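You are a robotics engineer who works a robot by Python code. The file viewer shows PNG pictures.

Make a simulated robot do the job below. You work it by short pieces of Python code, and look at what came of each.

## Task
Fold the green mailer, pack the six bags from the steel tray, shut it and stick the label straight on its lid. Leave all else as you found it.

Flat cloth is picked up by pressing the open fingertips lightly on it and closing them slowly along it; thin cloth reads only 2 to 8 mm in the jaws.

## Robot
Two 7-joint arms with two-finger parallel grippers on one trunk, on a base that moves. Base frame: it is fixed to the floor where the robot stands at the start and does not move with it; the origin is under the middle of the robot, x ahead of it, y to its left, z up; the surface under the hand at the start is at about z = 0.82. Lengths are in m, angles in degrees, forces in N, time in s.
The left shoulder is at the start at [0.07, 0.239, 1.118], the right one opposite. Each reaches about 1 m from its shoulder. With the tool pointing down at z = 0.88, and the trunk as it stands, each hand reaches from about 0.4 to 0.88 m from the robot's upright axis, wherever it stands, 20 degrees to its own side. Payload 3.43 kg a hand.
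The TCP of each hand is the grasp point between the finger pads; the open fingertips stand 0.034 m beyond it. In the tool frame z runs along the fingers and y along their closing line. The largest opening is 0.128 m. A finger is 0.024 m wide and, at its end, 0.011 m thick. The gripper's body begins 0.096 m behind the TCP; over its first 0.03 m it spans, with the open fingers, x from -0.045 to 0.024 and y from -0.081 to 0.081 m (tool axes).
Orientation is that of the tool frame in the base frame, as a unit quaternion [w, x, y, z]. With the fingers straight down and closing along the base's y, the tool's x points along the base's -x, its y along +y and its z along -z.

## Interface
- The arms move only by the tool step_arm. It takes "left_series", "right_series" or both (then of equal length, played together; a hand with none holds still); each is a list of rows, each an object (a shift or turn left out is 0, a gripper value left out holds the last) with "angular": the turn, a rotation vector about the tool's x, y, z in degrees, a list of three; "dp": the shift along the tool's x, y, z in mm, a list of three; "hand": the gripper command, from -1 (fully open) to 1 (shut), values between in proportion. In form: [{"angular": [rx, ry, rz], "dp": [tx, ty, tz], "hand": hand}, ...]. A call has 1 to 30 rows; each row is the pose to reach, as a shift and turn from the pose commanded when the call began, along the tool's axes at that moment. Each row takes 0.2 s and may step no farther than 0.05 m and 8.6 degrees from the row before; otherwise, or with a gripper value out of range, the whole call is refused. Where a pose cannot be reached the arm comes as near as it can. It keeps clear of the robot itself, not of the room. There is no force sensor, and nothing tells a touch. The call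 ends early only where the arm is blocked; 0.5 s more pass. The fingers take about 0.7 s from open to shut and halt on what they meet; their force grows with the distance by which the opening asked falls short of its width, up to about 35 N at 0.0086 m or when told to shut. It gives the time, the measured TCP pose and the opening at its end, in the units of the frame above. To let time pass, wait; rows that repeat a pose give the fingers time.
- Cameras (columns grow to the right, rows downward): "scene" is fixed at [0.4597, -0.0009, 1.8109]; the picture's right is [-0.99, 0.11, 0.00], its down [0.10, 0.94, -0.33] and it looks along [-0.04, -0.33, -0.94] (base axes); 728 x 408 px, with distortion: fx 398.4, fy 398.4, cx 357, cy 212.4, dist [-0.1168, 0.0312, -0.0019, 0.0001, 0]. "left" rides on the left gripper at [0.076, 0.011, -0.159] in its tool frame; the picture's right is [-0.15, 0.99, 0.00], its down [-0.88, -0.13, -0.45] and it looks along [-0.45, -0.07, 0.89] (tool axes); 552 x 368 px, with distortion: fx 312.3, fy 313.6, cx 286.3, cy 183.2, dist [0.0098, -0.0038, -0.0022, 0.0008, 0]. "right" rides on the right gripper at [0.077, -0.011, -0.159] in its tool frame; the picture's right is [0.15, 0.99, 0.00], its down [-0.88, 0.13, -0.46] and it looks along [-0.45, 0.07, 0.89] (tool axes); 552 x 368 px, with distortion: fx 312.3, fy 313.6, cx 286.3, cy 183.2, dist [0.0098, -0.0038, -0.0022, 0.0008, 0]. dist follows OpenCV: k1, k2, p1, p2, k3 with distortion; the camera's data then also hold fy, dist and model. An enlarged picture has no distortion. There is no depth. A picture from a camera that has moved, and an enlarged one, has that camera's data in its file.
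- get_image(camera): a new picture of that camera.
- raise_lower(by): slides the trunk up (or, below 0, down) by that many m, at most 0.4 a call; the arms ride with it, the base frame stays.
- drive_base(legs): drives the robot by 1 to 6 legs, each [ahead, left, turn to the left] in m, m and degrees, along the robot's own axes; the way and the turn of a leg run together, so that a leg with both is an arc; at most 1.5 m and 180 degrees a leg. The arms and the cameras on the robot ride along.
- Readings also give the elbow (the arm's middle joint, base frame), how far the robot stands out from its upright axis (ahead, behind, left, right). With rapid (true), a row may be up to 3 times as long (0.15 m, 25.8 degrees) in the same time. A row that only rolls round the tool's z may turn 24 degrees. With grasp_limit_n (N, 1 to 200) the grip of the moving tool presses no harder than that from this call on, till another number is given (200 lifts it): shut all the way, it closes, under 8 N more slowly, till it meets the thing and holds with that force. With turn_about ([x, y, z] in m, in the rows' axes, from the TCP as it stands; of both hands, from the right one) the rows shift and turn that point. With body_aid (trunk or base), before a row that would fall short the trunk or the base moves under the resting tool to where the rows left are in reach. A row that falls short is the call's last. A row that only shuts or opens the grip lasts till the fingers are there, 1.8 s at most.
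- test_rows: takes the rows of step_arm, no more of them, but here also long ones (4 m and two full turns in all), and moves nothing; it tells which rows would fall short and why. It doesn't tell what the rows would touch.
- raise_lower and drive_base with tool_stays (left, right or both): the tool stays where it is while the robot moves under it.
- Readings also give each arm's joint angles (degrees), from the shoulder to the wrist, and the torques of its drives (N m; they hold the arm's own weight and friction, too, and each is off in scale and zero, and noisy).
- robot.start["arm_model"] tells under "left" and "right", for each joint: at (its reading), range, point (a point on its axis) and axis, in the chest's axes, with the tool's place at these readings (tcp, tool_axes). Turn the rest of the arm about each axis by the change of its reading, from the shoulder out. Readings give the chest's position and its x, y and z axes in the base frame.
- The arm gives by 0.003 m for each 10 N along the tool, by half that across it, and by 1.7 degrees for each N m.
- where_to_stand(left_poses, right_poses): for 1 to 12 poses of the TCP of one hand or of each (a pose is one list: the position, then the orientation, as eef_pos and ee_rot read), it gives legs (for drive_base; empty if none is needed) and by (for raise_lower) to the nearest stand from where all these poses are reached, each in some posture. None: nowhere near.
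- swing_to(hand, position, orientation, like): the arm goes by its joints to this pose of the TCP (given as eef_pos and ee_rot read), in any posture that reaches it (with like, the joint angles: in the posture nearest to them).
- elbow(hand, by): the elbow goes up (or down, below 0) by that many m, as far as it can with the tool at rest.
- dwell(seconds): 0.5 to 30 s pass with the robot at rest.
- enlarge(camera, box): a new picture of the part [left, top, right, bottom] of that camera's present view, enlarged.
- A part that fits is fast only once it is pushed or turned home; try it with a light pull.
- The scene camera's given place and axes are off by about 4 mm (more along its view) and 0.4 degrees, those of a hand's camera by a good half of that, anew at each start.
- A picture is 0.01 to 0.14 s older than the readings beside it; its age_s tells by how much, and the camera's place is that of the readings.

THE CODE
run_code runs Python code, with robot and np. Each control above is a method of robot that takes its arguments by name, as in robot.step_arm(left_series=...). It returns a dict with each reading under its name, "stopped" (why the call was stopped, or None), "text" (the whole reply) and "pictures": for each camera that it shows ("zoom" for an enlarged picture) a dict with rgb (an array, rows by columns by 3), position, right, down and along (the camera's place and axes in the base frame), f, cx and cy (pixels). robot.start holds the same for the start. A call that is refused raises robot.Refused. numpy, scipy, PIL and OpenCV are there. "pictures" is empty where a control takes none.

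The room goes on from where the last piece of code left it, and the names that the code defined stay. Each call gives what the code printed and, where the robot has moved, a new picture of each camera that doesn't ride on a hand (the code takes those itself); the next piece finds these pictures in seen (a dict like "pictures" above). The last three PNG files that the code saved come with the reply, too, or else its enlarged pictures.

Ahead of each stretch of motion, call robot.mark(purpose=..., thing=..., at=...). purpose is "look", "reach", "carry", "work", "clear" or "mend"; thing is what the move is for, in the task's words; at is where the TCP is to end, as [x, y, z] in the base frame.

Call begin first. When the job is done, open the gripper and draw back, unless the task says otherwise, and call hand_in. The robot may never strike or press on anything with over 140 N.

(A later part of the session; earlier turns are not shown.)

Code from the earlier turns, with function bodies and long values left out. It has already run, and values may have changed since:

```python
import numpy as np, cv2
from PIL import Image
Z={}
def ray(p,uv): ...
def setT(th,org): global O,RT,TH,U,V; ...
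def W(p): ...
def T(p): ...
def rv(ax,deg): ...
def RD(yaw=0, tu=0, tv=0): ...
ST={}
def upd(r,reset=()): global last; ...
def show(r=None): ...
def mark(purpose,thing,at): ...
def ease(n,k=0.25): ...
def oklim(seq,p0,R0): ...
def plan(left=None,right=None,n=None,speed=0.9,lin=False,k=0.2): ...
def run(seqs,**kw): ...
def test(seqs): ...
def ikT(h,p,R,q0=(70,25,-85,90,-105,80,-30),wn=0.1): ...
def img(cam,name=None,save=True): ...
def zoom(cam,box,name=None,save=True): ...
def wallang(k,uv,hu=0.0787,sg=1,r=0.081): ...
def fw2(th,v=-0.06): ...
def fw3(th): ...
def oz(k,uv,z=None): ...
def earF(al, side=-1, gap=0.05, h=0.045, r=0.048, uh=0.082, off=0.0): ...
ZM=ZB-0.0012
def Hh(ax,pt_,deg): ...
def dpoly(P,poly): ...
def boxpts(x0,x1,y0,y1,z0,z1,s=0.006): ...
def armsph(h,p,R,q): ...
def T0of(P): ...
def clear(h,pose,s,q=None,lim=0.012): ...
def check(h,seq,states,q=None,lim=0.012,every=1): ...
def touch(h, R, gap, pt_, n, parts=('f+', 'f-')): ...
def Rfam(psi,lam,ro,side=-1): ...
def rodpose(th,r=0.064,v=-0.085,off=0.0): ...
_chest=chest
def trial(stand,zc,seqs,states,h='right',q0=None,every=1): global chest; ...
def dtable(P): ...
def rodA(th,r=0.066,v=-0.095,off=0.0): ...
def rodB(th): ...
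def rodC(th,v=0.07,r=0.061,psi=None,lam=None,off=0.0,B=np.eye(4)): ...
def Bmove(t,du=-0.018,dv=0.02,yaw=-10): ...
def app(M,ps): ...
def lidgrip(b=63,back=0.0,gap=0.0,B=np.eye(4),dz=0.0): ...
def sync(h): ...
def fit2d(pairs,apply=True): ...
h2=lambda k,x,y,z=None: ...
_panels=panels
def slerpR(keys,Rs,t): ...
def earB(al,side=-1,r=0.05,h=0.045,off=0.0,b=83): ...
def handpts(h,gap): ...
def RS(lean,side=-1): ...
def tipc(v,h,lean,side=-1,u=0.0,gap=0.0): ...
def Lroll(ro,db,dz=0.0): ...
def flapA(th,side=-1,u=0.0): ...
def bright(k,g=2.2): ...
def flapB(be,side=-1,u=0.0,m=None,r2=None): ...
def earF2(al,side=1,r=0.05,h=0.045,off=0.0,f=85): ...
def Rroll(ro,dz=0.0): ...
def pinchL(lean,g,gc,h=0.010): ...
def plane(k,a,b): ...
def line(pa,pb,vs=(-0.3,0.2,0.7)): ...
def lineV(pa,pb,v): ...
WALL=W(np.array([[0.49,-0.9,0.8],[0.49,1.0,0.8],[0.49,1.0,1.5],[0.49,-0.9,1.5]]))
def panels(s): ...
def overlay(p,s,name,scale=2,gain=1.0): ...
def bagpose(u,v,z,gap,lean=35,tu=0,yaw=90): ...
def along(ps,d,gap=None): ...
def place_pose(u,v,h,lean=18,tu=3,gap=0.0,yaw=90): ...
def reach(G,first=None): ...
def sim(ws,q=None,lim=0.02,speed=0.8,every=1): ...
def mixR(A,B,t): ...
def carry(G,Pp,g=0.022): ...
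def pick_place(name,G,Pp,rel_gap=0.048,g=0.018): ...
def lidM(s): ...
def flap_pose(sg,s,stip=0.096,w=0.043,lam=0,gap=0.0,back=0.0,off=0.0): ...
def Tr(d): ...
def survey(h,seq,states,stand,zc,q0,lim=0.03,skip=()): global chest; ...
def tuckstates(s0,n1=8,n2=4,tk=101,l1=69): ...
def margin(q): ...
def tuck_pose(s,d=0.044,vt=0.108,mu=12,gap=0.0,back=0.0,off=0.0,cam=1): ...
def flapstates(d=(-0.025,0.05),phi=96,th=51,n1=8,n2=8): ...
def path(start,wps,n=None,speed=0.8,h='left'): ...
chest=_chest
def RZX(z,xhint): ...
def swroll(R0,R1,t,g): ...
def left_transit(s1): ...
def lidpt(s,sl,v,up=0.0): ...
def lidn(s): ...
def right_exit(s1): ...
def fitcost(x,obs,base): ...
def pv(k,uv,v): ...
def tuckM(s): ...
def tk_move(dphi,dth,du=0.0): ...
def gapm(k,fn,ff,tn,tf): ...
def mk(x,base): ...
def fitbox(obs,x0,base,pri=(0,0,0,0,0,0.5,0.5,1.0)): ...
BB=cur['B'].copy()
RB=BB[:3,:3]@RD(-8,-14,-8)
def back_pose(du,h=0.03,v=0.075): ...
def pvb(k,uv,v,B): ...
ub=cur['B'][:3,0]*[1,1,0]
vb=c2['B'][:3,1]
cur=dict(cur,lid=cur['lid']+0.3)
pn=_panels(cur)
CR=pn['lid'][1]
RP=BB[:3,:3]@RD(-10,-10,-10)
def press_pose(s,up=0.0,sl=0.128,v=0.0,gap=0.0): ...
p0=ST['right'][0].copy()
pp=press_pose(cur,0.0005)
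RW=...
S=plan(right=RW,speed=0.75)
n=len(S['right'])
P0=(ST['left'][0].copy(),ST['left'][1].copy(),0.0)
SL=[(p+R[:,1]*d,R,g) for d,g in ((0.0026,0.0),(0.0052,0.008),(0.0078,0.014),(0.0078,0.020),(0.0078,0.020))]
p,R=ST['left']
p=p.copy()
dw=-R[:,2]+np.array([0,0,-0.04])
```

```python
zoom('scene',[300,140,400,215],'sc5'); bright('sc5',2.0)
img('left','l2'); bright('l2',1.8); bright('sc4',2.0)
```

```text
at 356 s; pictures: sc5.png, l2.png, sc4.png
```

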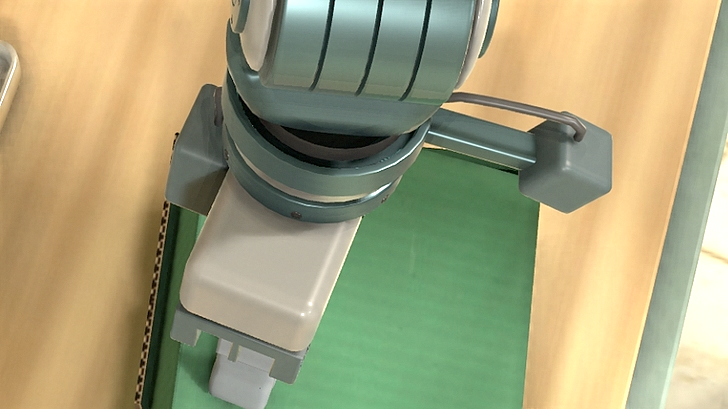

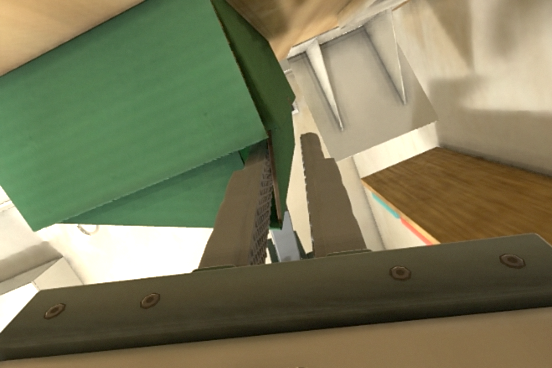

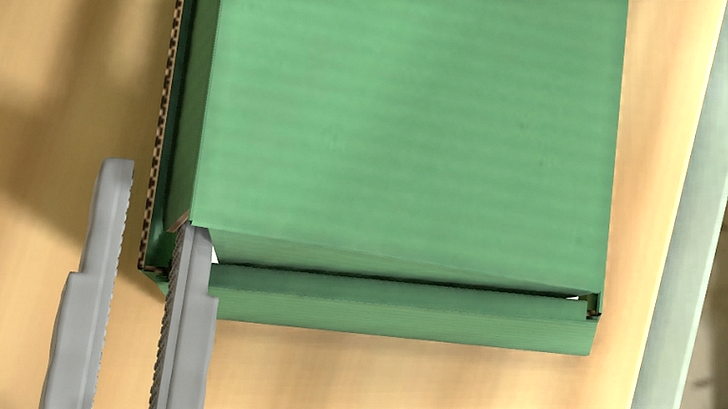

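```python
obs=[('sc4','lid',1,(192,222)),('sc4','b',1,(597,314)),('sc4','base',3,(587,354)),('sc4','f',1,(141,268)),('sc5','f',2,(178,134)),
     ('l4','f',1,(226,143)),('l2','oL',2,(36,229)),('l2','lid',1,(276,226))]
x0=[-0.0135,0.112,10,69,97,88.5,85.5,0]
cur=fitbox(obs,x0,cur,pri=(0,0,0,0,1,0.5,0.5,1.0))
BB=cur['B']; ub=BB[:3,0]*[1,1,0]; vb=BB[:3,1]*[1,1,0]; YB=np.degrees(np.arctan2(ub[1],ub[0]))
pm,Rm=ST['left_m']; g=app(np.linalg.inv(tuckM(cur)),(pm+Rm[:,2]*0.034,Rm,0.0)); print('tips in tuck frame',np.round(g[0]-[-.313,0,ZM],4),np.round(g[1],3))
pm,Rm=ST['right_m']; L=np.vstack([handpts('right',0.0)[k] for k in ('f+','f-')]); X=(np.linalg.inv(lidM(cur))@np.c_[pm+L@Rm.T,np.ones(len(L))].T).T; print('right tip above lid',-(X[:,2]-ZM).max()-0.00135)
def lidc(ps,part,s):
    L=handpts('right',ps[2])[part]; L=L[L[:,2]>0.004]; X=(np.linalg.inv(lidM(s))@np.c_[ps[0]+L@ps[1].T,np.ones(len(L))].T).T
    return np.c_[-0.1595-X[:,0],X[:,1],ZM-X[:,2]-0.00135]
RC=rv([0,0,1],YB)@RD(-30,0,7); gc=0.056
ps=(lidpt(cur,0.085,0.11,0.03),RC,gc)
for it in range(4):
    A=lidc(ps,'f+',cur); Bq=lidc(ps,'f-',cur); low=A[A[:,2]<0.0] if (A[:,2]<0).any() else A
    M=lidM(cur)[:3,:3]; ps=(ps[0]+M@[A[:,0].max()-0.112,0.1365+0.002-low[:,1].min(),Bq[:,2].min()-0.003],RC,gc)
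A=lidc(ps,'f+',cur); Bq=lidc(ps,'f-',cur); print('outer finger s,v,up',A.min(0).round(4),A.max(0).round(4),'inner',Bq.min(0).round(4),Bq.max(0).round(4)); pc=ps
p0=ST['right'][0]
RW=[(p0+[-0.004,0.02,0.008],mixR(RP,RC,0.2),0.01),(pc[0]+vb*0.008+[-0.004,0,0.03],RC,gc),(pc[0]+vb*0.006+[0,0,0.004],RC,gc),pc]
S=plan(right=RW,speed=0.6); check('right',S['right'],cur,lim=0.008); test(S)
from scipy.spatial import cKDTree
PL=np.vstack([ST['left'][0]+v@ST['left'][1].T for v in handpts('left',0.02).values()]); tr_=cKDTree(PL)
print('hand-hand',min(tr_.query(np.vstack([a+v@b.T for v in handpts('right',c).values()]))[0].min() for a,b,c in S['right']))
```

```text
fit [-0.0128  0.1129  9.131  71.6334 97.     87.2832 85.922   0.2243] res mm [-0.2  0.5  1.6 -1.2 -1.7 -0.3  0.2 -0.8 -0.4 -0.6  0.1  0.6 -2.   1.3  1.6  0.1]
tips in tuck frame [-0.0398  0.1113 -0.0099] [[-0.988  0.002 -0.157]
 [ 0.157 -0.035 -0.987]
 [-0.007 -0.999  0.034]]
right tip above lid 0.00233278743614614
outer finger s,v,up [ 0.0787  0.1385 -0.0153] [0.112  0.1621 0.0174] inner [0.0503 0.0818 0.003 ] [0.0836 0.1054 0.0357]
r 0 [0.016 0.114 1.006] [  91   13 -117  109 -110   56  -71] 
r 1 [0.01  0.136 1.008] [  91    8 -117  106 -106   60  -68] 
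r 2 [-0.004  0.165  1.008] [  91    3 -116  103 -102   63  -64] 
r 3 [-0.022  0.198  1.008] [  90   -3 -115   99  -99   67  -61] 
r 4 [-0.038  0.225  1.007] [  90   -8 -114   95  -95   70  -59] 
r 5 [-0.047  0.241  1.007] [  89  -12 -113   91  -92   73  -57] 
r 6 [-0.045  0.241  0.989] [  87  -13 -115   88  -92   73  -58] 
r 7 [-0.043  0.234  0.976] [  86  -12 -116   88  -93   72  -58] f+/lid:5 f+/dL:3 f-/lid:4
8 rows: every row is in reach
hand-hand 0.03319697992832046
at 356 s; pictures: scene
```

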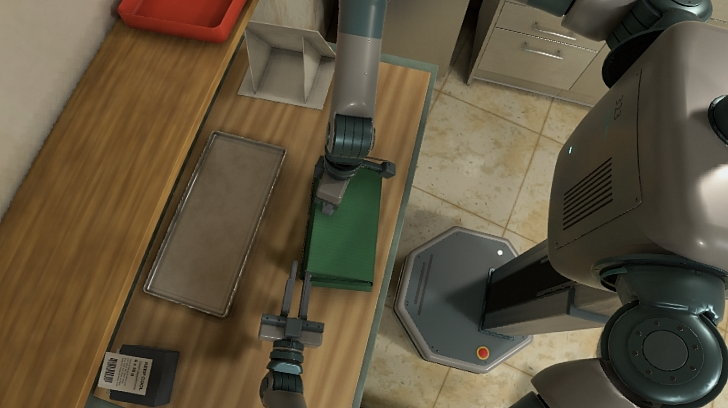

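```python
mark('mend','mailer lid, held while the left finger is drawn out',pc[0])
r=run(S); show()
zoom('scene',[285,235,385,300],'sc3',save=False); img('right','r2'); bright('r2',1.6)
p,R=ST['left']; p=p.copy(); dw=-R[:,2]+np.array([0,0,-0.06])
mark('clear','tuck flap of the mailer lid',p+dw*0.05)
r=run({'left':[(p+dw*d,R,0.020) for d in (0.004,0.010,0.016)]}); show()
zoom('scene',[285,235,385,300],'sc4',save=False)
Image.fromarray(np.clip(np.vstack([Z['sc3']['rgb'],Z['sc4']['rgb']])*1.7,0,255).astype(np.uint8)).save('cmp.png')
img('left','l2'); bright('l2',1.8)
```

```text
left T [0.0436 0.2714 0.9389] err mm [ 0.1  0.6 -0.9] rot err [0.1 0.1 0.2] gap 0.0201 q [62.6, 49.5, -118.3, 81.1, 24.6, 50.5, 15.0] tau [16.9, 8.94, 6.57, -0.51, 0.34, 0.82, 0.14] elb [-0.17  0.62  1.25]
right T [-0.0423  0.2343  0.976 ] err mm [ 0.6  0.1 -0.2] rot err [-0.2 -0.   0. ] gap 0.0562 q [86.6, -12.4, -116.0, 88.2, -92.8, 71.7, -57.5] tau [24.58, 0.24, 4.5, 1.01, -0.32, -0.2, -0.22] elb [-0.02 -0.04  1.36]
t 357.9 stopped None base [-0.0133, -0.1518, -21.1] chest [-0.496  0.081  1.396]
left T [0.0411 0.2867 0.9402] err mm [ 0.   0.3 -1.2] rot err [-0.  -0.1  0.1] gap 0.0201 q [62.6, 50.6, -118.6, 80.2, 23.7, 52.4, 15.7] tau [16.13, 9.66, 6.54, -0.86, 0.27, 0.95, 0.24] elb [-0.18  0.63  1.25]
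right T [-0.0421  0.2357  0.976 ] err mm [ 0.8  1.5 -0.2] rot err [ 0.  -0.   0.2] gap 0.0564 q [86.7, -12.4, -116.0, 88.4, -93.0, 71.6, -57.4] tau [25.06, 1.32, 3.54, 1.1, -0.11, 0.38, -0.21] elb [-0.02 -0.04  1.36]
t 359.0 stopped None base [-0.0133, -0.1518, -21.1] chest [-0.496  0.082  1.396]
at 359 s; pictures: scene, r2.png, cmp.png, l2.png
```

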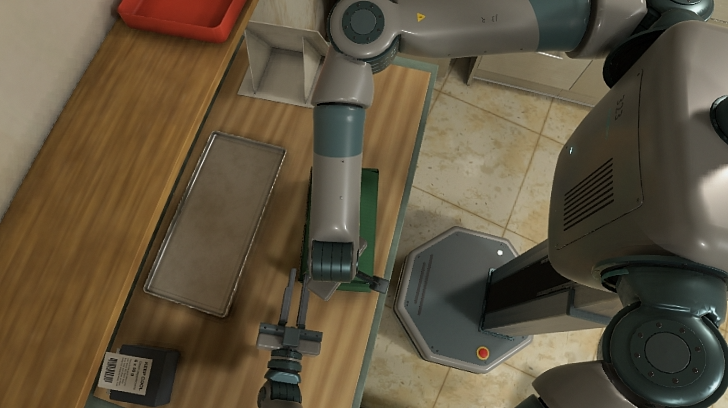

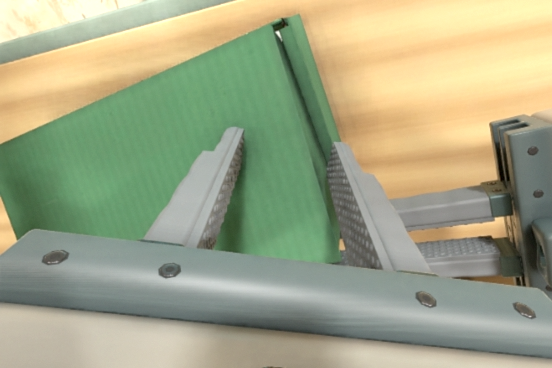

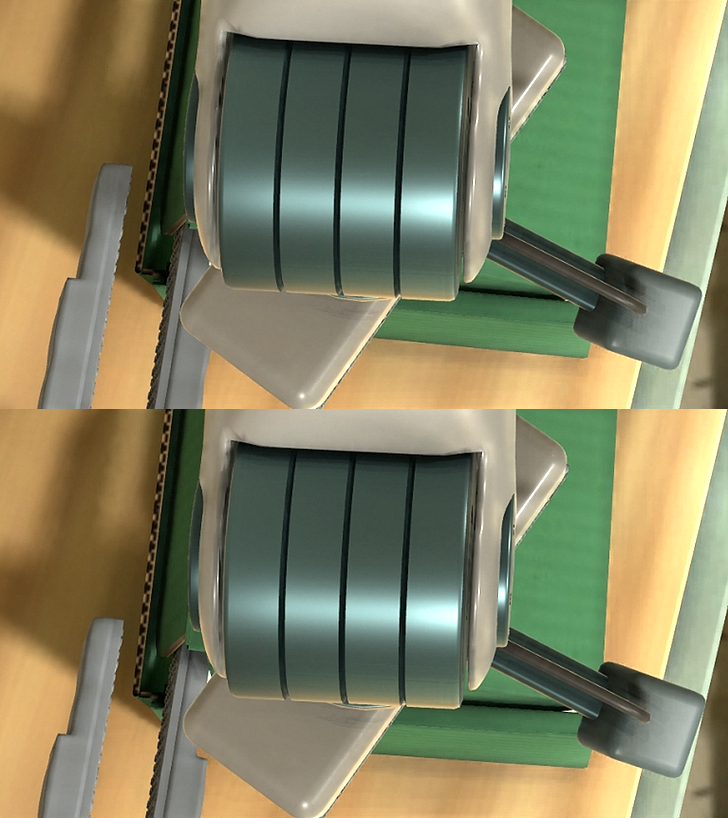

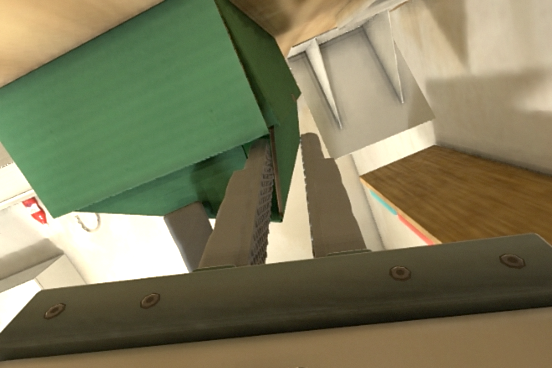

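```python
p,R=ST['left']; p=p.copy()
r=run({'left':[(p+dw*d,R,0.020) for d in (0.006,0.015,0.028,0.045,0.06)]}); show()
img('left','l2'); bright('l2',1.8)
zoom('left',[130,60,350,220],'l4'); bright('l4',2.0)
img('right','r2'); bright('r2',1.6)
```

```text
left T [0.0308 0.3441 0.9462] err mm [-0.8 -0.7 -1.2] rot err [-0.1 -0.   0.3] gap 0.0201 q [62.8, 54.7, -119.2, 77.5, 20.8, 58.6, 17.7] tau [15.6, 10.88, 5.8, -1.84, 0.29, 0.81, 0.28] elb [-0.2   0.65  1.26]
right T [-0.042   0.2353  0.976 ] err mm [ 0.9  1.1 -0.2] rot err [ 0.  -0.1  0.2] gap 0.0562 q [86.7, -12.3, -116.0, 88.4, -93.0, 71.6, -57.4] tau [24.71, 1.1, 3.94, 0.67, -0.15, 0.23, -0.22] elb [-0.02 -0.04  1.36]
t 360.7 stopped None base [-0.0133, -0.1518, -21.1] chest [-0.497  0.082  1.396]
at 361 s; pictures: scene, l2.png, l4.png, r2.png
```

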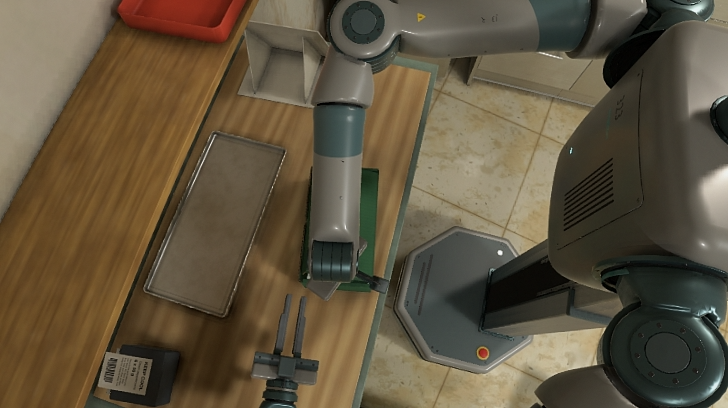

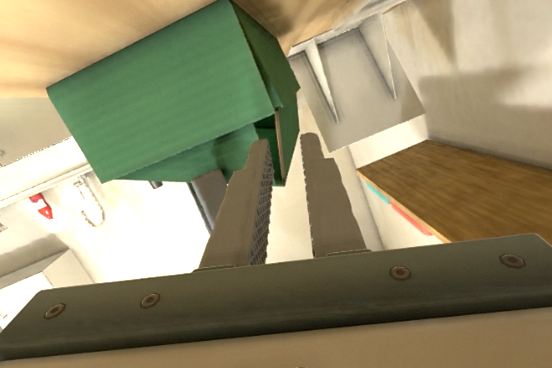

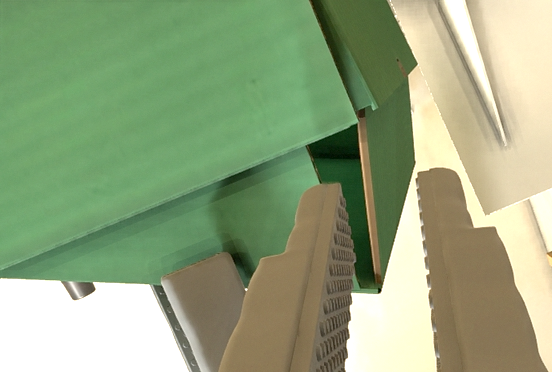

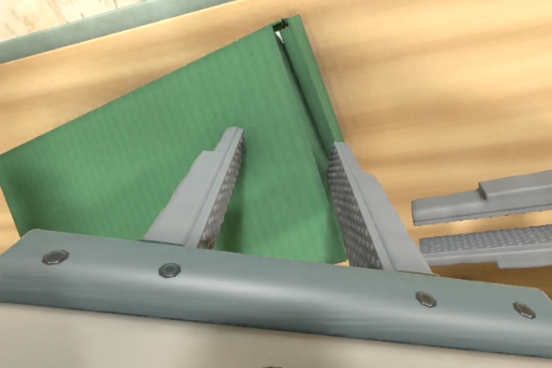

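```python
obs=[('l4','lid',1,(380,290)),('l4','lid',2,(413,163)),('l4','f',1,(374,108)),('l4','f',2,(416,66)),('l2','oL',2,(102,181)),('l2','base',3,(47,89)),('r2','b',1,(283,21)),('r2','lid',1,(345,262))]
c2=fitbox(obs,[-0.0128,0.116,10.5,71,97,87.5,86,0],cur,pri=(0,0,0,0,1,0.5,0.5,1.0))
ps=(ST['right_m'][0],ST['right_m'][1],0.056); print('inner tip above lid',lidc(ps,'f-',c2)[:,2].min().round(4),'outer',lidc(ps,'f+',c2).min(0).round(4))
cur=c2; BB=cur['B']; ub=BB[:3,0]*[1,1,0]; vb=BB[:3,1]*[1,1,0]; YB=np.degrees(np.arctan2(ub[1],ub[0]))
print(_panels(cur)['tuck'][3][2]-ZM)
overlay(Z['l2'],cur,'ov.png',gain=1.6,scale=2)
```

```text
fit [-0.0082  0.1178 10.5544 69.7373 97.     87.6998 85.8779  0.0853] res mm [-0.6  0.4  0.2  0.1  1.1  0.6 -0.1  1.4  0.1  1.2 -0.1 -0.8 -1.   1.3  0.7 -1. ]
inner tip above lid 0.0019 outer [ 0.0776  0.1352 -0.0175]
0.06882862039991611
at 361 s; pictures: ov.png
```

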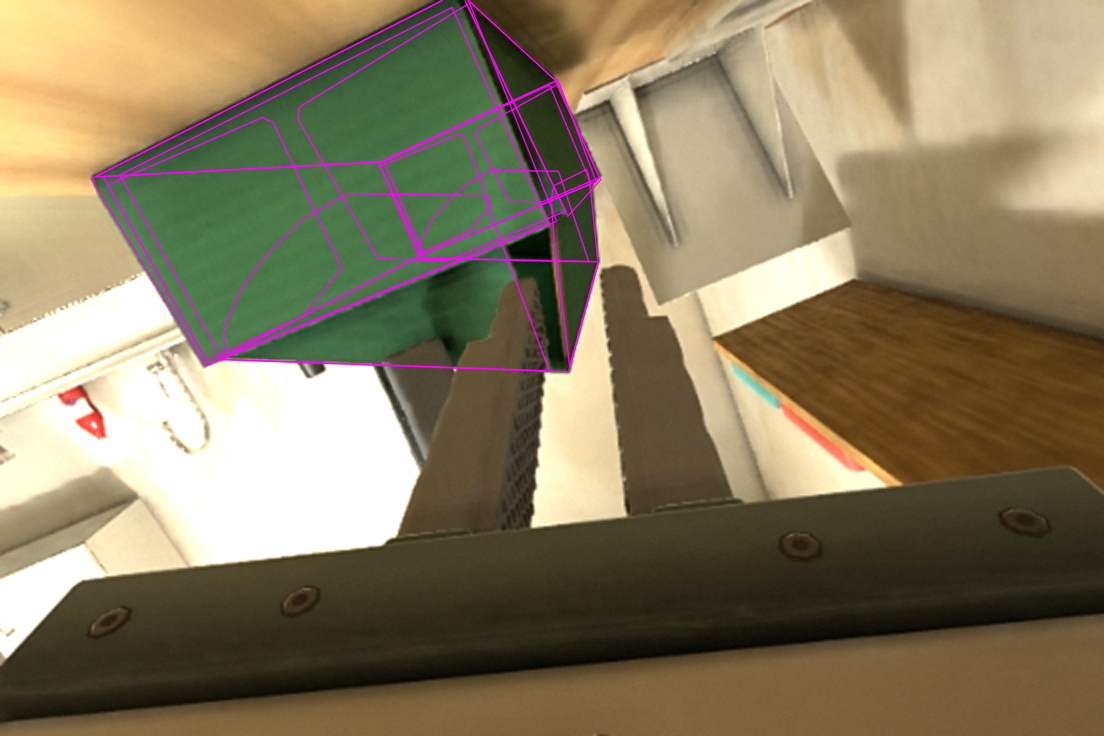

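```python
RE=rv([0,0,1],YB)@RD(0,-8,0)
def over(s,R,gap,sl,v,up,parts=('f-',)):
    ps=(lidpt(s,sl,v,0.03),R,gap); M=lidM(s)[:3,:3]
    loc=np.array([0,-(gap/2+0.005) if len(parts)==1 else 0,0.034])
    for it in range(3):
        c=(np.linalg.inv(lidM(s))@np.r_[ps[0]+R@loc,1])[:3]; lo=min(lidc(ps,k,s)[:,2].min() for k in parts)
        ps=(ps[0]+M@[(-0.1595-c[0])-sl,v-c[1],lo-up],R,gap)
    return ps
p,R=ST['right']; c=(np.linalg.inv(lidM(cur))@np.r_[p+R@[0,-0.033,0.034],1])[:3]; s0_,v0_=-0.1595-c[0],c[1]; print(s0_,v0_)
SR=[]
for a,b in ((0.12,0),(0.34,0),(0.58,0.04),(0.82,0.18),(1,0.42),(1,0.7),(1,0.92)):
    SR.append(over(cur,mixR(R,RE,a),0.056,s0_+(0.122-s0_)*b,v0_+(-0.02-v0_)*b,0.0025))
for ps in SR: print(lidc(ps,'f+',cur).min(0).round(4),lidc(ps,'f-',cur).min(0).round(4))
ss=[dict(cur,lid=cur['lid']+(95.8-cur['lid'])*t) for t in ease(8,0.2)]
SR+=[over(s,RE,0.056,0.122,-0.02,0.0) for s in ss]
print(oklim(SR,*ST['right']),np.round(SR[-1][0],4)); test({'right':SR})
```

```text
0.05953728175352038 0.08868537962100968
[ 0.0735  0.1369 -0.0148] [0.0474 0.0788 0.0025]
[ 0.0674  0.1413 -0.0104] [0.0473 0.0798 0.0025]
[ 0.0629  0.1409 -0.0057] [0.0498 0.0768 0.0025]
[ 0.0645  0.1286 -0.001 ] [0.0588 0.063  0.0025]
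[0.0742 0.104  0.0025] [0.0742 0.038  0.0025]
[0.0916 0.0736 0.0025] [0.0916 0.0076 0.0025]
[0.1054 0.0497 0.0025] [ 0.1054 -0.0163  0.0025]
True [0.0243 0.1371 0.945 ]
15 rows: every row is in reach
at 361 s; pictures: scene
```

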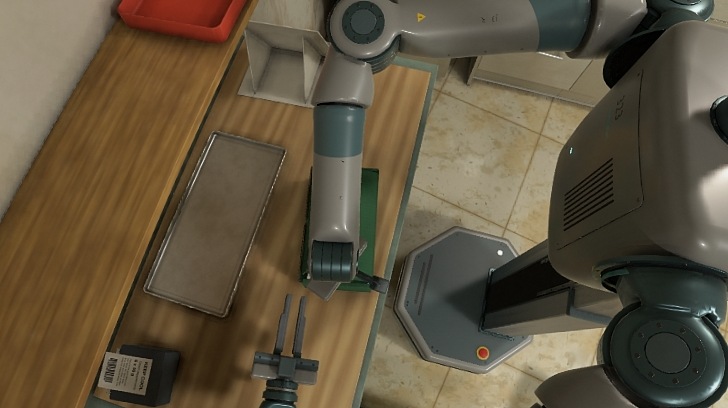

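```python
SR=[over(cur,mixR(R,RE,a),0.056,s0_+(0.122-s0_)*b,v0_+(-0.02-v0_)*b,0.0025) for a,b in ((0.12,0),(0.36,0),(0.62,0.0),(0.87,0.04),(1,0.22),(1,0.56),(1,0.88))]
for ps in SR: print(lidc(ps,'f+',cur).min(0).round(4))
SR+=[over(s,RE,0.056,0.122,-0.02,0.0) for s in ss]
assert oklim(SR,*ST['right'])
mark('work','mailer lid',SR[-1][0])
r=run({'right':SR}); show()
img('left','l2'); bright('l2',1.8)
img('right','r2'); bright('r2',1.6)
zoom('scene',[285,150,400,305],'sc4'); bright('sc4',1.8)
```

```text
[ 0.0735  0.1369 -0.0148]
[ 0.0668  0.1417 -0.0101]
[ 0.0592  0.1459 -0.0049]
[0.0543 0.1443 0.    ]
[0.0617 0.1258 0.0025]
[0.0829 0.0888 0.0025]
[0.1029 0.054  0.0025]
Traceback (most recent call last):
  File "code174", line 4, in <module>
    assert oklim(SR,*ST['right'])
           ~~~~~^^^^^^^^^^^^^^^^^
AssertionError
at 361 s; pictures: none, as the robot has not moved
```

```python
SR=[over(cur,mixR(R,RE,a),0.056,s0_+(0.122-s0_)*b,v0_+(-0.02-v0_)*b,0.0025) for a,b in ((0.12,0),(0.33,0),(0.55,0.0),(0.77,0.01),(0.95,0.08),(1,0.28),(1,0.58),(1,0.88))]
for ps in SR: print(lidc(ps,'f+',cur).min(0).round(4))
SR+=[over(s,RE,0.056,0.122,-0.02,0.0) for s in ss]
assert oklim(SR,*ST['right'])
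mark('work','mailer lid',SR[-1][0])
r=run({'right':SR}); show()
img('left','l2'); bright('l2',1.8)
img('right','r2'); bright('r2',1.6)
zoom('scene',[285,150,400,305],'sc4'); bright('sc4',1.8)
```

```text
[ 0.0735  0.1369 -0.0148]
[ 0.0676  0.1412 -0.0106]
[ 0.0613  0.1449 -0.0063]
[ 0.0554  0.1466 -0.0019]
[0.0544 0.1406 0.0015]
[0.0654 0.1193 0.0025]
[0.0841 0.0866 0.0025]
[0.1029 0.054  0.0025]
left T [0.031  0.3442 0.9463] err mm [-0.6 -0.7 -1.1] rot err [-0.  -0.1  0.1] gap 0.0201 q [63.0, 54.9, -119.2, 77.7, 20.7, 58.7, 17.9] tau [15.43, 10.97, 6.41, -1.44, 0.28, 0.82, 0.29] elb [-0.19  0.65  1.26]
right T [0.0231 0.1366 0.9468] err mm [-1.1 -0.5  1.8] rot err [-0.1  0.  -0. ] gap 0.0558 q [88.9, 2.6, -123.0, 98.7, -106.7, 57.5, -87.2] tau [24.44, -0.12, 3.15, 0.43, -0.41, -0.51, -0.29] elb [-0.01 -0.15  1.37]
t 364.6 stopped None base [-0.0133, -0.1519, -21.1] chest [-0.498  0.081  1.392]
at 365 s; pictures: scene, l2.png, r2.png, sc4.png
```

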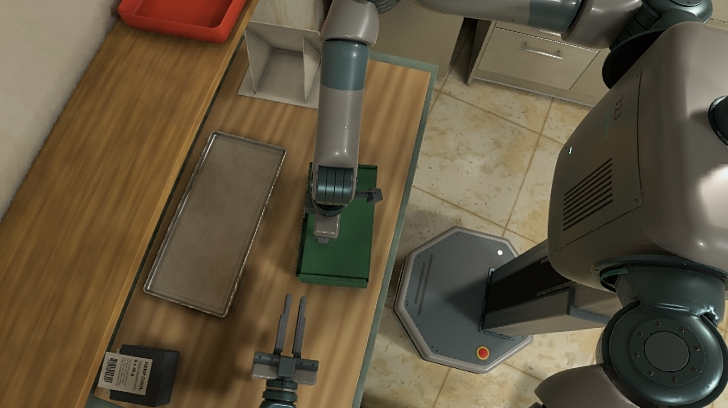

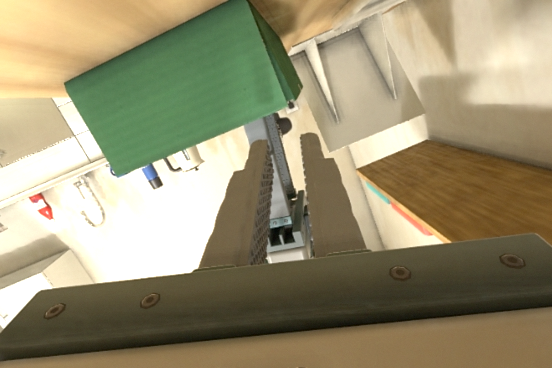

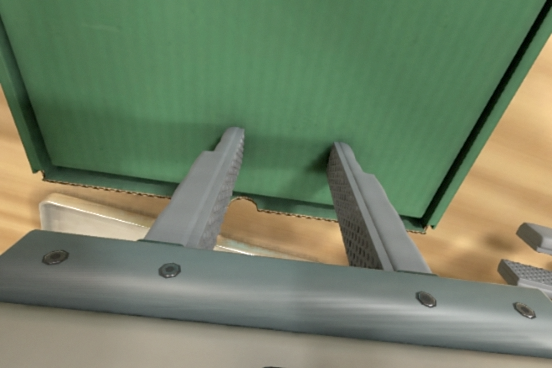

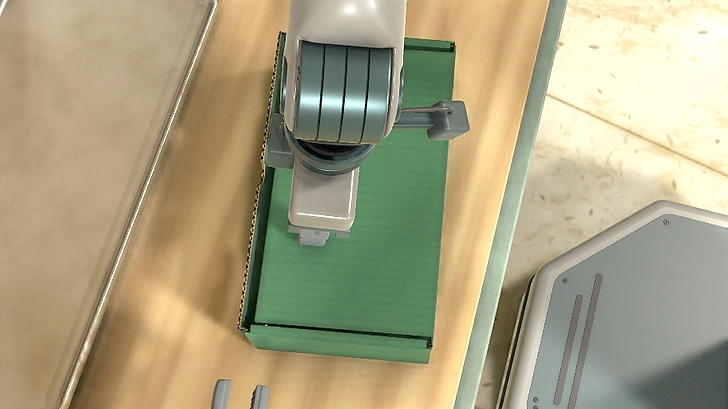

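```python
zoom('scene',[85,335,205,408],'lab0'); bright('lab0',1.7)
def vert(k,base,topuv,z0=0.8325):
    b=oz(k,base,z0); p=Z[k]; o=T(p['position']); d=(ray(p,np.array([topuv],float))[0])@RT
    t=((b-o)[:2]@d[:2])/(d[:2]@d[:2]); X=o+d*t; return np.round(b,4),np.round(X,4)
print(T(Z['lab0']['position']))
print(vert('lab0',(496,357),(416,381)))
```

```text
[-0.114   0.3877  1.8065]
(array([0.2697, 0.6196, 0.8325]), array([0.2699, 0.6193, 0.906 ]))
at 365 s; pictures: lab0.png
```

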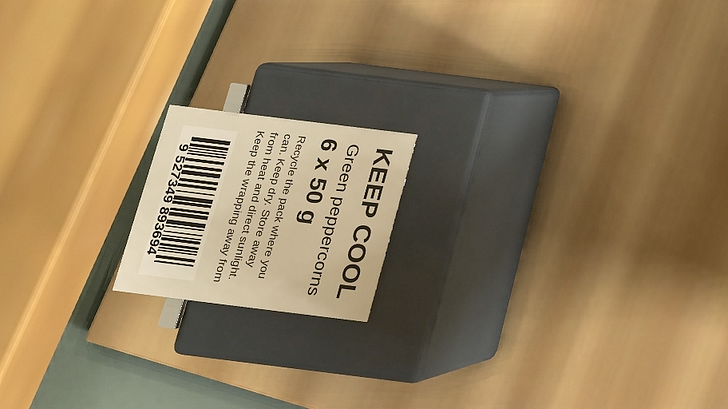

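```python
print(vert('lab0',(560,88),(489,92)))
for z in (0.906,0.91):
    print(z,'top',[np.round(oz('lab0',uv,z)[:2],4).tolist() for uv in [(489,92),(416,381),(174,353),(260,63)]])
    L=np.array([oz('lab0',uv,z) for uv in [(418,134),(369,321),(112,291),(169,105)]]); print(' label',np.round(L[:,:2],4).tolist(),[round(np.linalg.norm(L[i]-L[(i+1)%4]),4) for i in range(4)],[round(np.degrees(np.arctan2(*(L[(i+1)%4]-L[i])[[1,0]])),1) for i in range(4)])
    print(' plate',[np.round(oz('lab0',uv,z)[:2],4).tolist() for uv in [(248,85),(230,83),(158,326),(177,328)]])
print('board far corner',oz('lab0',(87,341),0.8325),oz('lab0',(235,0),0.8325),oz('lab0',(305,408),0.8325))
zoom('scene',[90,345,130,395],'lab1'); bright('lab1',2.0)
print(np.round(T(WALL),3))
zoom('scene',[0,200,330,408],'lab2'); bright('lab2',1.5)
```

```text
(array([0.2881, 0.5034, 0.8325]), array([0.2879, 0.5043, 0.9058]))
0.906 top [[0.2878, 0.5042], [0.2699, 0.6193], [0.3746, 0.6355], [0.3921, 0.5189]]
 label [[0.311, 0.5284], [0.2993, 0.603], [0.4117, 0.6203], [0.4233, 0.5453]] [np.float64(0.0755), np.float64(0.1137), np.float64(0.0758), np.float64(0.1136)] [np.float64(98.9), np.float64(8.7), np.float64(-81.3), np.float64(-171.4)]
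 plate [[0.3931, 0.5288], [0.4012, 0.53], [0.3861, 0.6277], [0.3778, 0.6264]]
0.91 top [[0.286, 0.5037], [0.2682, 0.6182], [0.3724, 0.6344], [0.3899, 0.5183]]
 label [[0.3091, 0.5278], [0.2975, 0.6021], [0.4094, 0.6192], [0.4209, 0.5446]] [np.float64(0.0752), np.float64(0.1132), np.float64(0.0755), np.float64(0.1131)] [np.float64(98.9), np.float64(8.7), np.float64(-81.3), np.float64(-171.4)]
 plate [[0.3908, 0.5281], [0.399, 0.5294], [0.3839, 0.6266], [0.3757, 0.6253]]
board far corner [0.4557 0.6614 0.8325] [0.4585 0.506  0.8325] [0.3457 0.6613 0.8325]
[[ 0.49 -0.9   0.8 ]
 [ 0.49  1.    0.8 ]
 [ 0.49  1.    1.5 ]
 [ 0.49 -0.9   1.5 ]]
at 365 s; pictures: lab1.png, lab2.png
```

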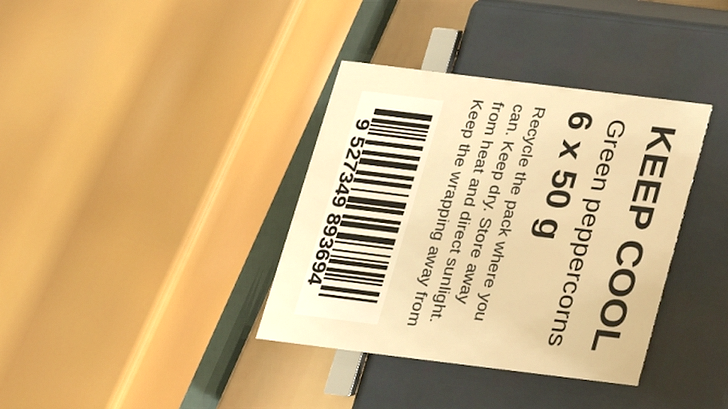

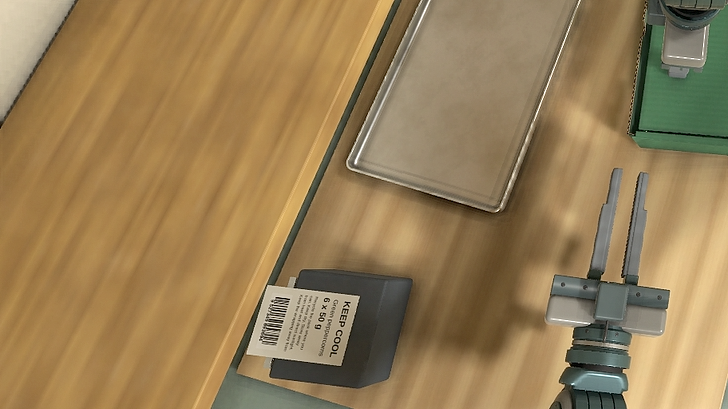

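```python
# where are the things on the floor under the counter, seen earlier by the right camera
R_=RD(-8,-14,-8); o=np.array([-0.138,0.126,0.899])+R_@[0.077,-0.011,-0.159]
for uv in [(72,42),(160,42),(160,72),(180,55),(0,70)]:
    d=R_@(np.array([0.15,0.99,0])*(uv[0]-286.3)/312.3+np.array([-0.88,0.13,-0.46])*(uv[1]-183.2)/313.6+np.array([-0.45,0.07,0.89])); print(uv,np.round(o+d*(0.02-o[2])/d[2],2))
LC=np.array([0.3613,0.5743,0.906]); DA=8.7
def Dm(c=None,a=None): return Tr(LC if c is None else c)@Hh([0,0,1],[0,0,0],DA if a is None else a)
def side_pose(M,a,b,psi,tau,gap,cam,dz=0.0,back=0.0,roll=0.0):
    # psi: heading of the tool in the label frame; cam=+1: camera on the tool's left
    h=np.array([np.cos(np.radians(psi)),np.sin(np.radians(psi)),0]); z=h*np.cos(np.radians(tau))+np.array([0,0,-np.sin(np.radians(tau))]); x=cam*np.cross([0,0,1],h)
    R=np.c_[x,np.cross(z,x),z]@rv([0,0,1],roll); return app(M,(np.array([a,b,dz])-z*(0.034+back),R,gap))
def solve(h,ps,stand,hd,zc,seeds):
    global chest
    Rc=rv([0,0,1],hd); chest=lambda:(np.array([stand[0],stand[1],zc]),Rc); best=None
    try:
        for q0 in seeds:
            q,ep,er,P=ikT(h,ps[0],ps[1],q0=q0,wn=0.1)
            if ep<0.002 and er<1 and (best is None or margin(q)>best[0]): best=(margin(q),q,P)
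    finally: chest=_chest
    return best
seeds=[[70,25,-85,90,-105,80,-30],[70,40,-90,60,20,60,0],[60,10,-60,60,-20,-60,60],[60,0,-90,50,100,70,-60]]
pR=side_pose(Dm(),0.056,-0.02,76,12,0.02,1); pLf=side_pose(Dm(),0.047,0.0,-90,6,0.02,-1)
for nm,h,ps in (('R right side','right',pR),('L right side','left',pR),('L left side','left',pLf)):
    for stand,hd in [((-0.40,0.08),0),((-0.40,0.15),20),((-0.36,0.15),20),((-0.33,0.15),0),((-0.33,0.15),30),((-0.30,0.2),-25)]:
        o=[]
        for zc in (1.15,1.27):
            b=solve(h,ps,stand,hd,zc,seeds); o.append('-' if b is None else f'{b[0]:.0f} {np.round(b[1]).astype(int)}')
        print(nm,stand,hd,o)
```

```text
(72, 42) [ 0.04 -0.37  0.02]
(160, 42) [ 0.05 -0.13  0.02]
(160, 72) [ 0.14 -0.15  0.02]
(180, 55) [ 0.09 -0.08  0.02]
(0, 70) [ 0.11 -0.59  0.02]
R right side (-0.4, 0.08) 0 ['-', '-']
R right side (-0.4, 0.15) 20 ['20 [ 68  -3 -36  22 110 -50   5]', '-']
R right side (-0.36, 0.15) 20 ['30 [ 63   7 -54  46 117 -37  19]', '8 [  67   -5 -103   10   12   48  158]']
R right side (-0.33, 0.15) 0 ['-', '-']
R right side (-0.33, 0.15) 30 ['49 [ 60  28 -64  71 115 -22  35]', '41 [ 48  18 -47  56 117 -32  12]']
R right side (-0.3, 0.2) -25 ['-', '-']
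L right side (-0.4, 0.08) 0 ['19 [ 64   6 -34  32 -45 -96   1]', '-']
L right side (-0.4, 0.15) 20 ['-', '-']
L right side (-0.36, 0.15) 20 ['-', '-']
L right side (-0.33, 0.15) 0 ['14 [  47   -2  -12   62  -73 -101  -17]', '17 [ 46  -1 -18  45 -66 -98   2]']
L right side (-0.33, 0.15) 30 ['-', '-']
L right side (-0.3, 0.2) -25 ['21 [ 31   3  19  94 -87 -94 -34]', '20 [ 24   4  17  82 -82 -95 -16]']
L left side (-0.4, 0.08) 0 ['-', '-']
L left side (-0.4, 0.15) 20 ['-', '-']
L left side (-0.36, 0.15) 20 ['-', '-']
L left side (-0.33, 0.15) 0 ['-', '-']
L left side (-0.33, 0.15) 30 ['-', '-']
L left side (-0.3, 0.2) -25 ['25 [ 51  85 -90  53  15  90 147]', '13 [ 36  68 -85  28  19 102 141]']
at 365 s; pictures: none, as the robot has not moved
```

```python
obs=[('sc4','f',1,(241,328)),('sc4','f',2,(281,34)),('sc4','b',2,(453,45)),('sc4','b',1,(433,338)),('sc4','base',3,(428,362)),('sc4','base',0,(254,347)),('r2','f',2,(43,178)),('r2','f',1,(427,231)),('r2','lid',2,(54,166)),('r2','lid',1,(418,217)),('l2','base',3,(66,84)),('l2','oL',2,(115,177))]
cur=fitbox(obs,[-0.005,0.11,10,94,90,88,86,0],cur,pri=(0,0,0,0,1,0.3,0.3,3.0)); BB=cur['B']; YB=np.degrees(np.arctan2(BB[1,0],BB[0,0]))
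print('lid abs',cur['lid']+cur['b']-90,'centre',lidpt(cur,0.0768,0))
DISP=[(Dm()@np.c_[np.array(p),np.ones(4)].T).T[:,:3] for p in ([(-.0835,-.059,0),(.0225,-.059,0),(.0225,.059,0),(-.0835,.059,0)],[(-.0835,-.059,0),(.0225,-.059,0),(.0225,-.059,-.074),(-.0835,-.059,-.074)],[(.0225,-.059,0),(.0225,.059,0),(.0225,.059,-.074),(.0225,-.059,-.074)],[(.0225,-.049,0),(.033,-.049,0),(.033,.049,0),(.0225,.049,0)])]
TRAY=np.array([[0.193,-0.075,0.853],[0.417,-0.078,0.853],[0.426,0.397,0.853],[0.204,0.397,0.853]])
_p3=panels
def panels(s):
    o=_p3(s); o['TRAY']=TRAY
    for i,p in enumerate(DISP): o[f'DISP{i}']=p
    return o
def survey2(h,seq,s,stand,hd,zc,q0,lim=0.025,skip=(),every=2,pr=True):
    global chest
    chest=lambda:(np.array([stand[0],stand[1],zc]),rv([0,0,1],hd)); Q=[]
    try:
        q=ikT(h,seq[0][0],seq[0][1],q0=q0,wn=0.0)[0]
        for i,ps in enumerate(seq):
            q,o=clear(h,ps,s,q,lim); o=[x for x in o if not any(k in x for k in skip)]; Q.append(q)
            if pr and (i%every==0 or i==len(seq)-1): print(' ',i,np.round(ps[0],3),np.round(q).astype(int),' '.join(o))
    finally: chest=_chest
    return np.array(Q)
def ride(ps,a,b):
    # pose that rides with the base from stand a=(u,v,hd,z) to stand b
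    return app(Tr([b[0],b[1],b[3]])@Hh([0,0,1],[0,0,0],b[2]-a[2])@Tr([-a[0],-a[1],-a[3]]),ps)
c,Rc=chest(); A=(c[0],c[1],np.degrees(np.arctan2(Rc[1,0],Rc[0,0])),c[2]); Bs=(-0.35,0.15,27,1.24); print(A)
look=side_pose(Dm(),-0.04,-0.14,72,22,0.03,1,dz=0.06)
pre=ride(look,Bs,A); print('right before drive',np.round(pre[0],3))
p,R=ST['right']; s_=path((p,R,0.056),[(p+[0,0,0.04],R,0.05),pre],h='right')
Q=survey2('right',s_,cur,A[:2],A[2],A[3],last['right_joint angles'],every=3)
LM=Dm(lidpt(cur,0.0768,0),YB)
pick=side_pose(Dm(),0.056,-0.02,76,12,0.02,1)
W2=[side_pose(Dm(),0.056,-0.02,76,12,0.02,1,back=0.06,dz=0.004),pick,side_pose(Dm(),0.056,-0.02,76,12,0.0,1,dz=0.05),side_pose(Dm([0.18,0.33,0.99]),0.056,-0.02,76,14,0.0,1),side_pose(LM,0.056,-0.02,76,14,0.0,1,dz=0.06),side_pose(LM,0.056,-0.02,76,14,0.0,1,dz=0.018)]
s_=path(look,W2,h='right',speed=0.7); Q=survey2('right',s_,cur,Bs[:2],Bs[2],Bs[3],Q[-1])
```

```text
fit [ 0.0008  0.1082 10.1835 93.7741 90.     88.4256 87.5628  0.0545] res mm [ 1.3 -0.1  0.2 -2.4 -0.6 -1.1 -1.2  4.2 -1.5 -0.2  3.6  1.3 -0.9  1.4 -0.6  0.5 -0.4 -0.3  1.5 -0.7 -0.5 -0.5  2.  -1.5]
lid abs 92.19967948667804 centre [-0.0031  0.1075  0.9135]
(np.float64(-0.4979415351642225), np.float64(0.08107134259245462), np.float64(-0.34997705840752175), np.float64(1.3922))
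right before drive [ 0.227 -0.014  1.131]
  0 [0.024 0.137 0.962] [  90    3 -122   99 -105   58  -88] f+/lid:16 f-/lid:16
  3 [0.031 0.132 1.027] [  94   12 -117  109 -109   53  -79] 
  6 [0.061 0.11  1.076] [  92   25 -112  114 -119   44  -70] 
  9 [0.115 0.069 1.112] [  87   36 -106  113 -125   32  -67] 
  12 [0.192 0.012 1.129] [  81   43 -101  104 -126   14  -66] 
  14 [ 0.227 -0.014  1.131] [  79   44 -102   97 -123    5  -66] body/SHELF:5 motor/SHELF:25
  0 [0.349 0.404 0.973] [  82   42 -106   94 -122    0  -66] arm18/SHELF:-21
  2 [0.382 0.426 0.954] [  85   35 -118   82 -121  -15  -61] arm18/SHELF:-34
  4 [0.411 0.47  0.93 ] [  82   26 -122   64 -124  -30  -54] f-/DISP0:20 f-/DISP1:20 f-/DISP2:20 body/TRAY:18 arm18/SHELF:-5 arm2/WALL:29
  6 [0.417 0.53  0.914] [  79   16 -124   50 -125  -33  -48] f+/DISP0:21 f+/DISP1:22 f+/DISP2:21 f+/DISP3:15 f-/DISP0:10 f-/DISP1:9 f-/DISP2:9 f-/DISP3:3 body/TRAY:6 body/table:22 motor/WALL:20 arm18/SHELF:17 arm2/WALL:23
  8 [0.415 0.528 0.968] [  85   19 -123   58 -124  -28  -48] motor/WALL:22 arm18/SHELF:-25 arm2/WALL:24
  10 [0.391 0.495 0.981] [  86   26 -119   71 -122  -22  -56] arm18/SHELF:-36
  12 [0.348 0.436 0.991] [  83   38 -111   88 -118  -13  -68] arm18/SHELF:-26
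  14 [0.296 0.366 0.996] [  74   50  -98  105 -115   -3  -80] arm18/SHELF:10
  16 [0.247 0.301 0.998] [  61   60  -84  117 -117    3  -84] arm18/STAND1:-31
  18 [0.201 0.242 0.998] [  51   69  -77  126 -121    3  -84] arm4/STAND1:-23
  20 [0.145 0.175 0.996] [  37   80  -71  135 -125   -2  -85] arm6/STAND1:8
  22 [0.093 0.112 0.993] [  25   90  -70  140 -125  -13  -92] body/f:22
  24 [0.059 0.072 0.986] [  20   97  -76  141 -129  -22  -95] body/lid:24 body/efR:25 body/dR:24 body/oR:17 body/iR:19
  26 [0.053 0.065 0.974] [  19   96  -77  140 -130  -24  -96] body/lid:21 body/efR:23 body/ebR:22 body/dR:21 body/oR:10 body/iR:16
  28 [0.053 0.065 0.94 ] [  18   92  -79  136 -131  -25  -98] f+/f:25 f+/lid:21 f+/tuck:24 f-/f:20 f-/lid:11 f-/tuck:16 f-/iR:24 body/lid:14 body/efR:13 body/ebR:10 body/dR:14 body/oR:3 body/iR:8
at 365 s; pictures: none, as the robot has not moved
```

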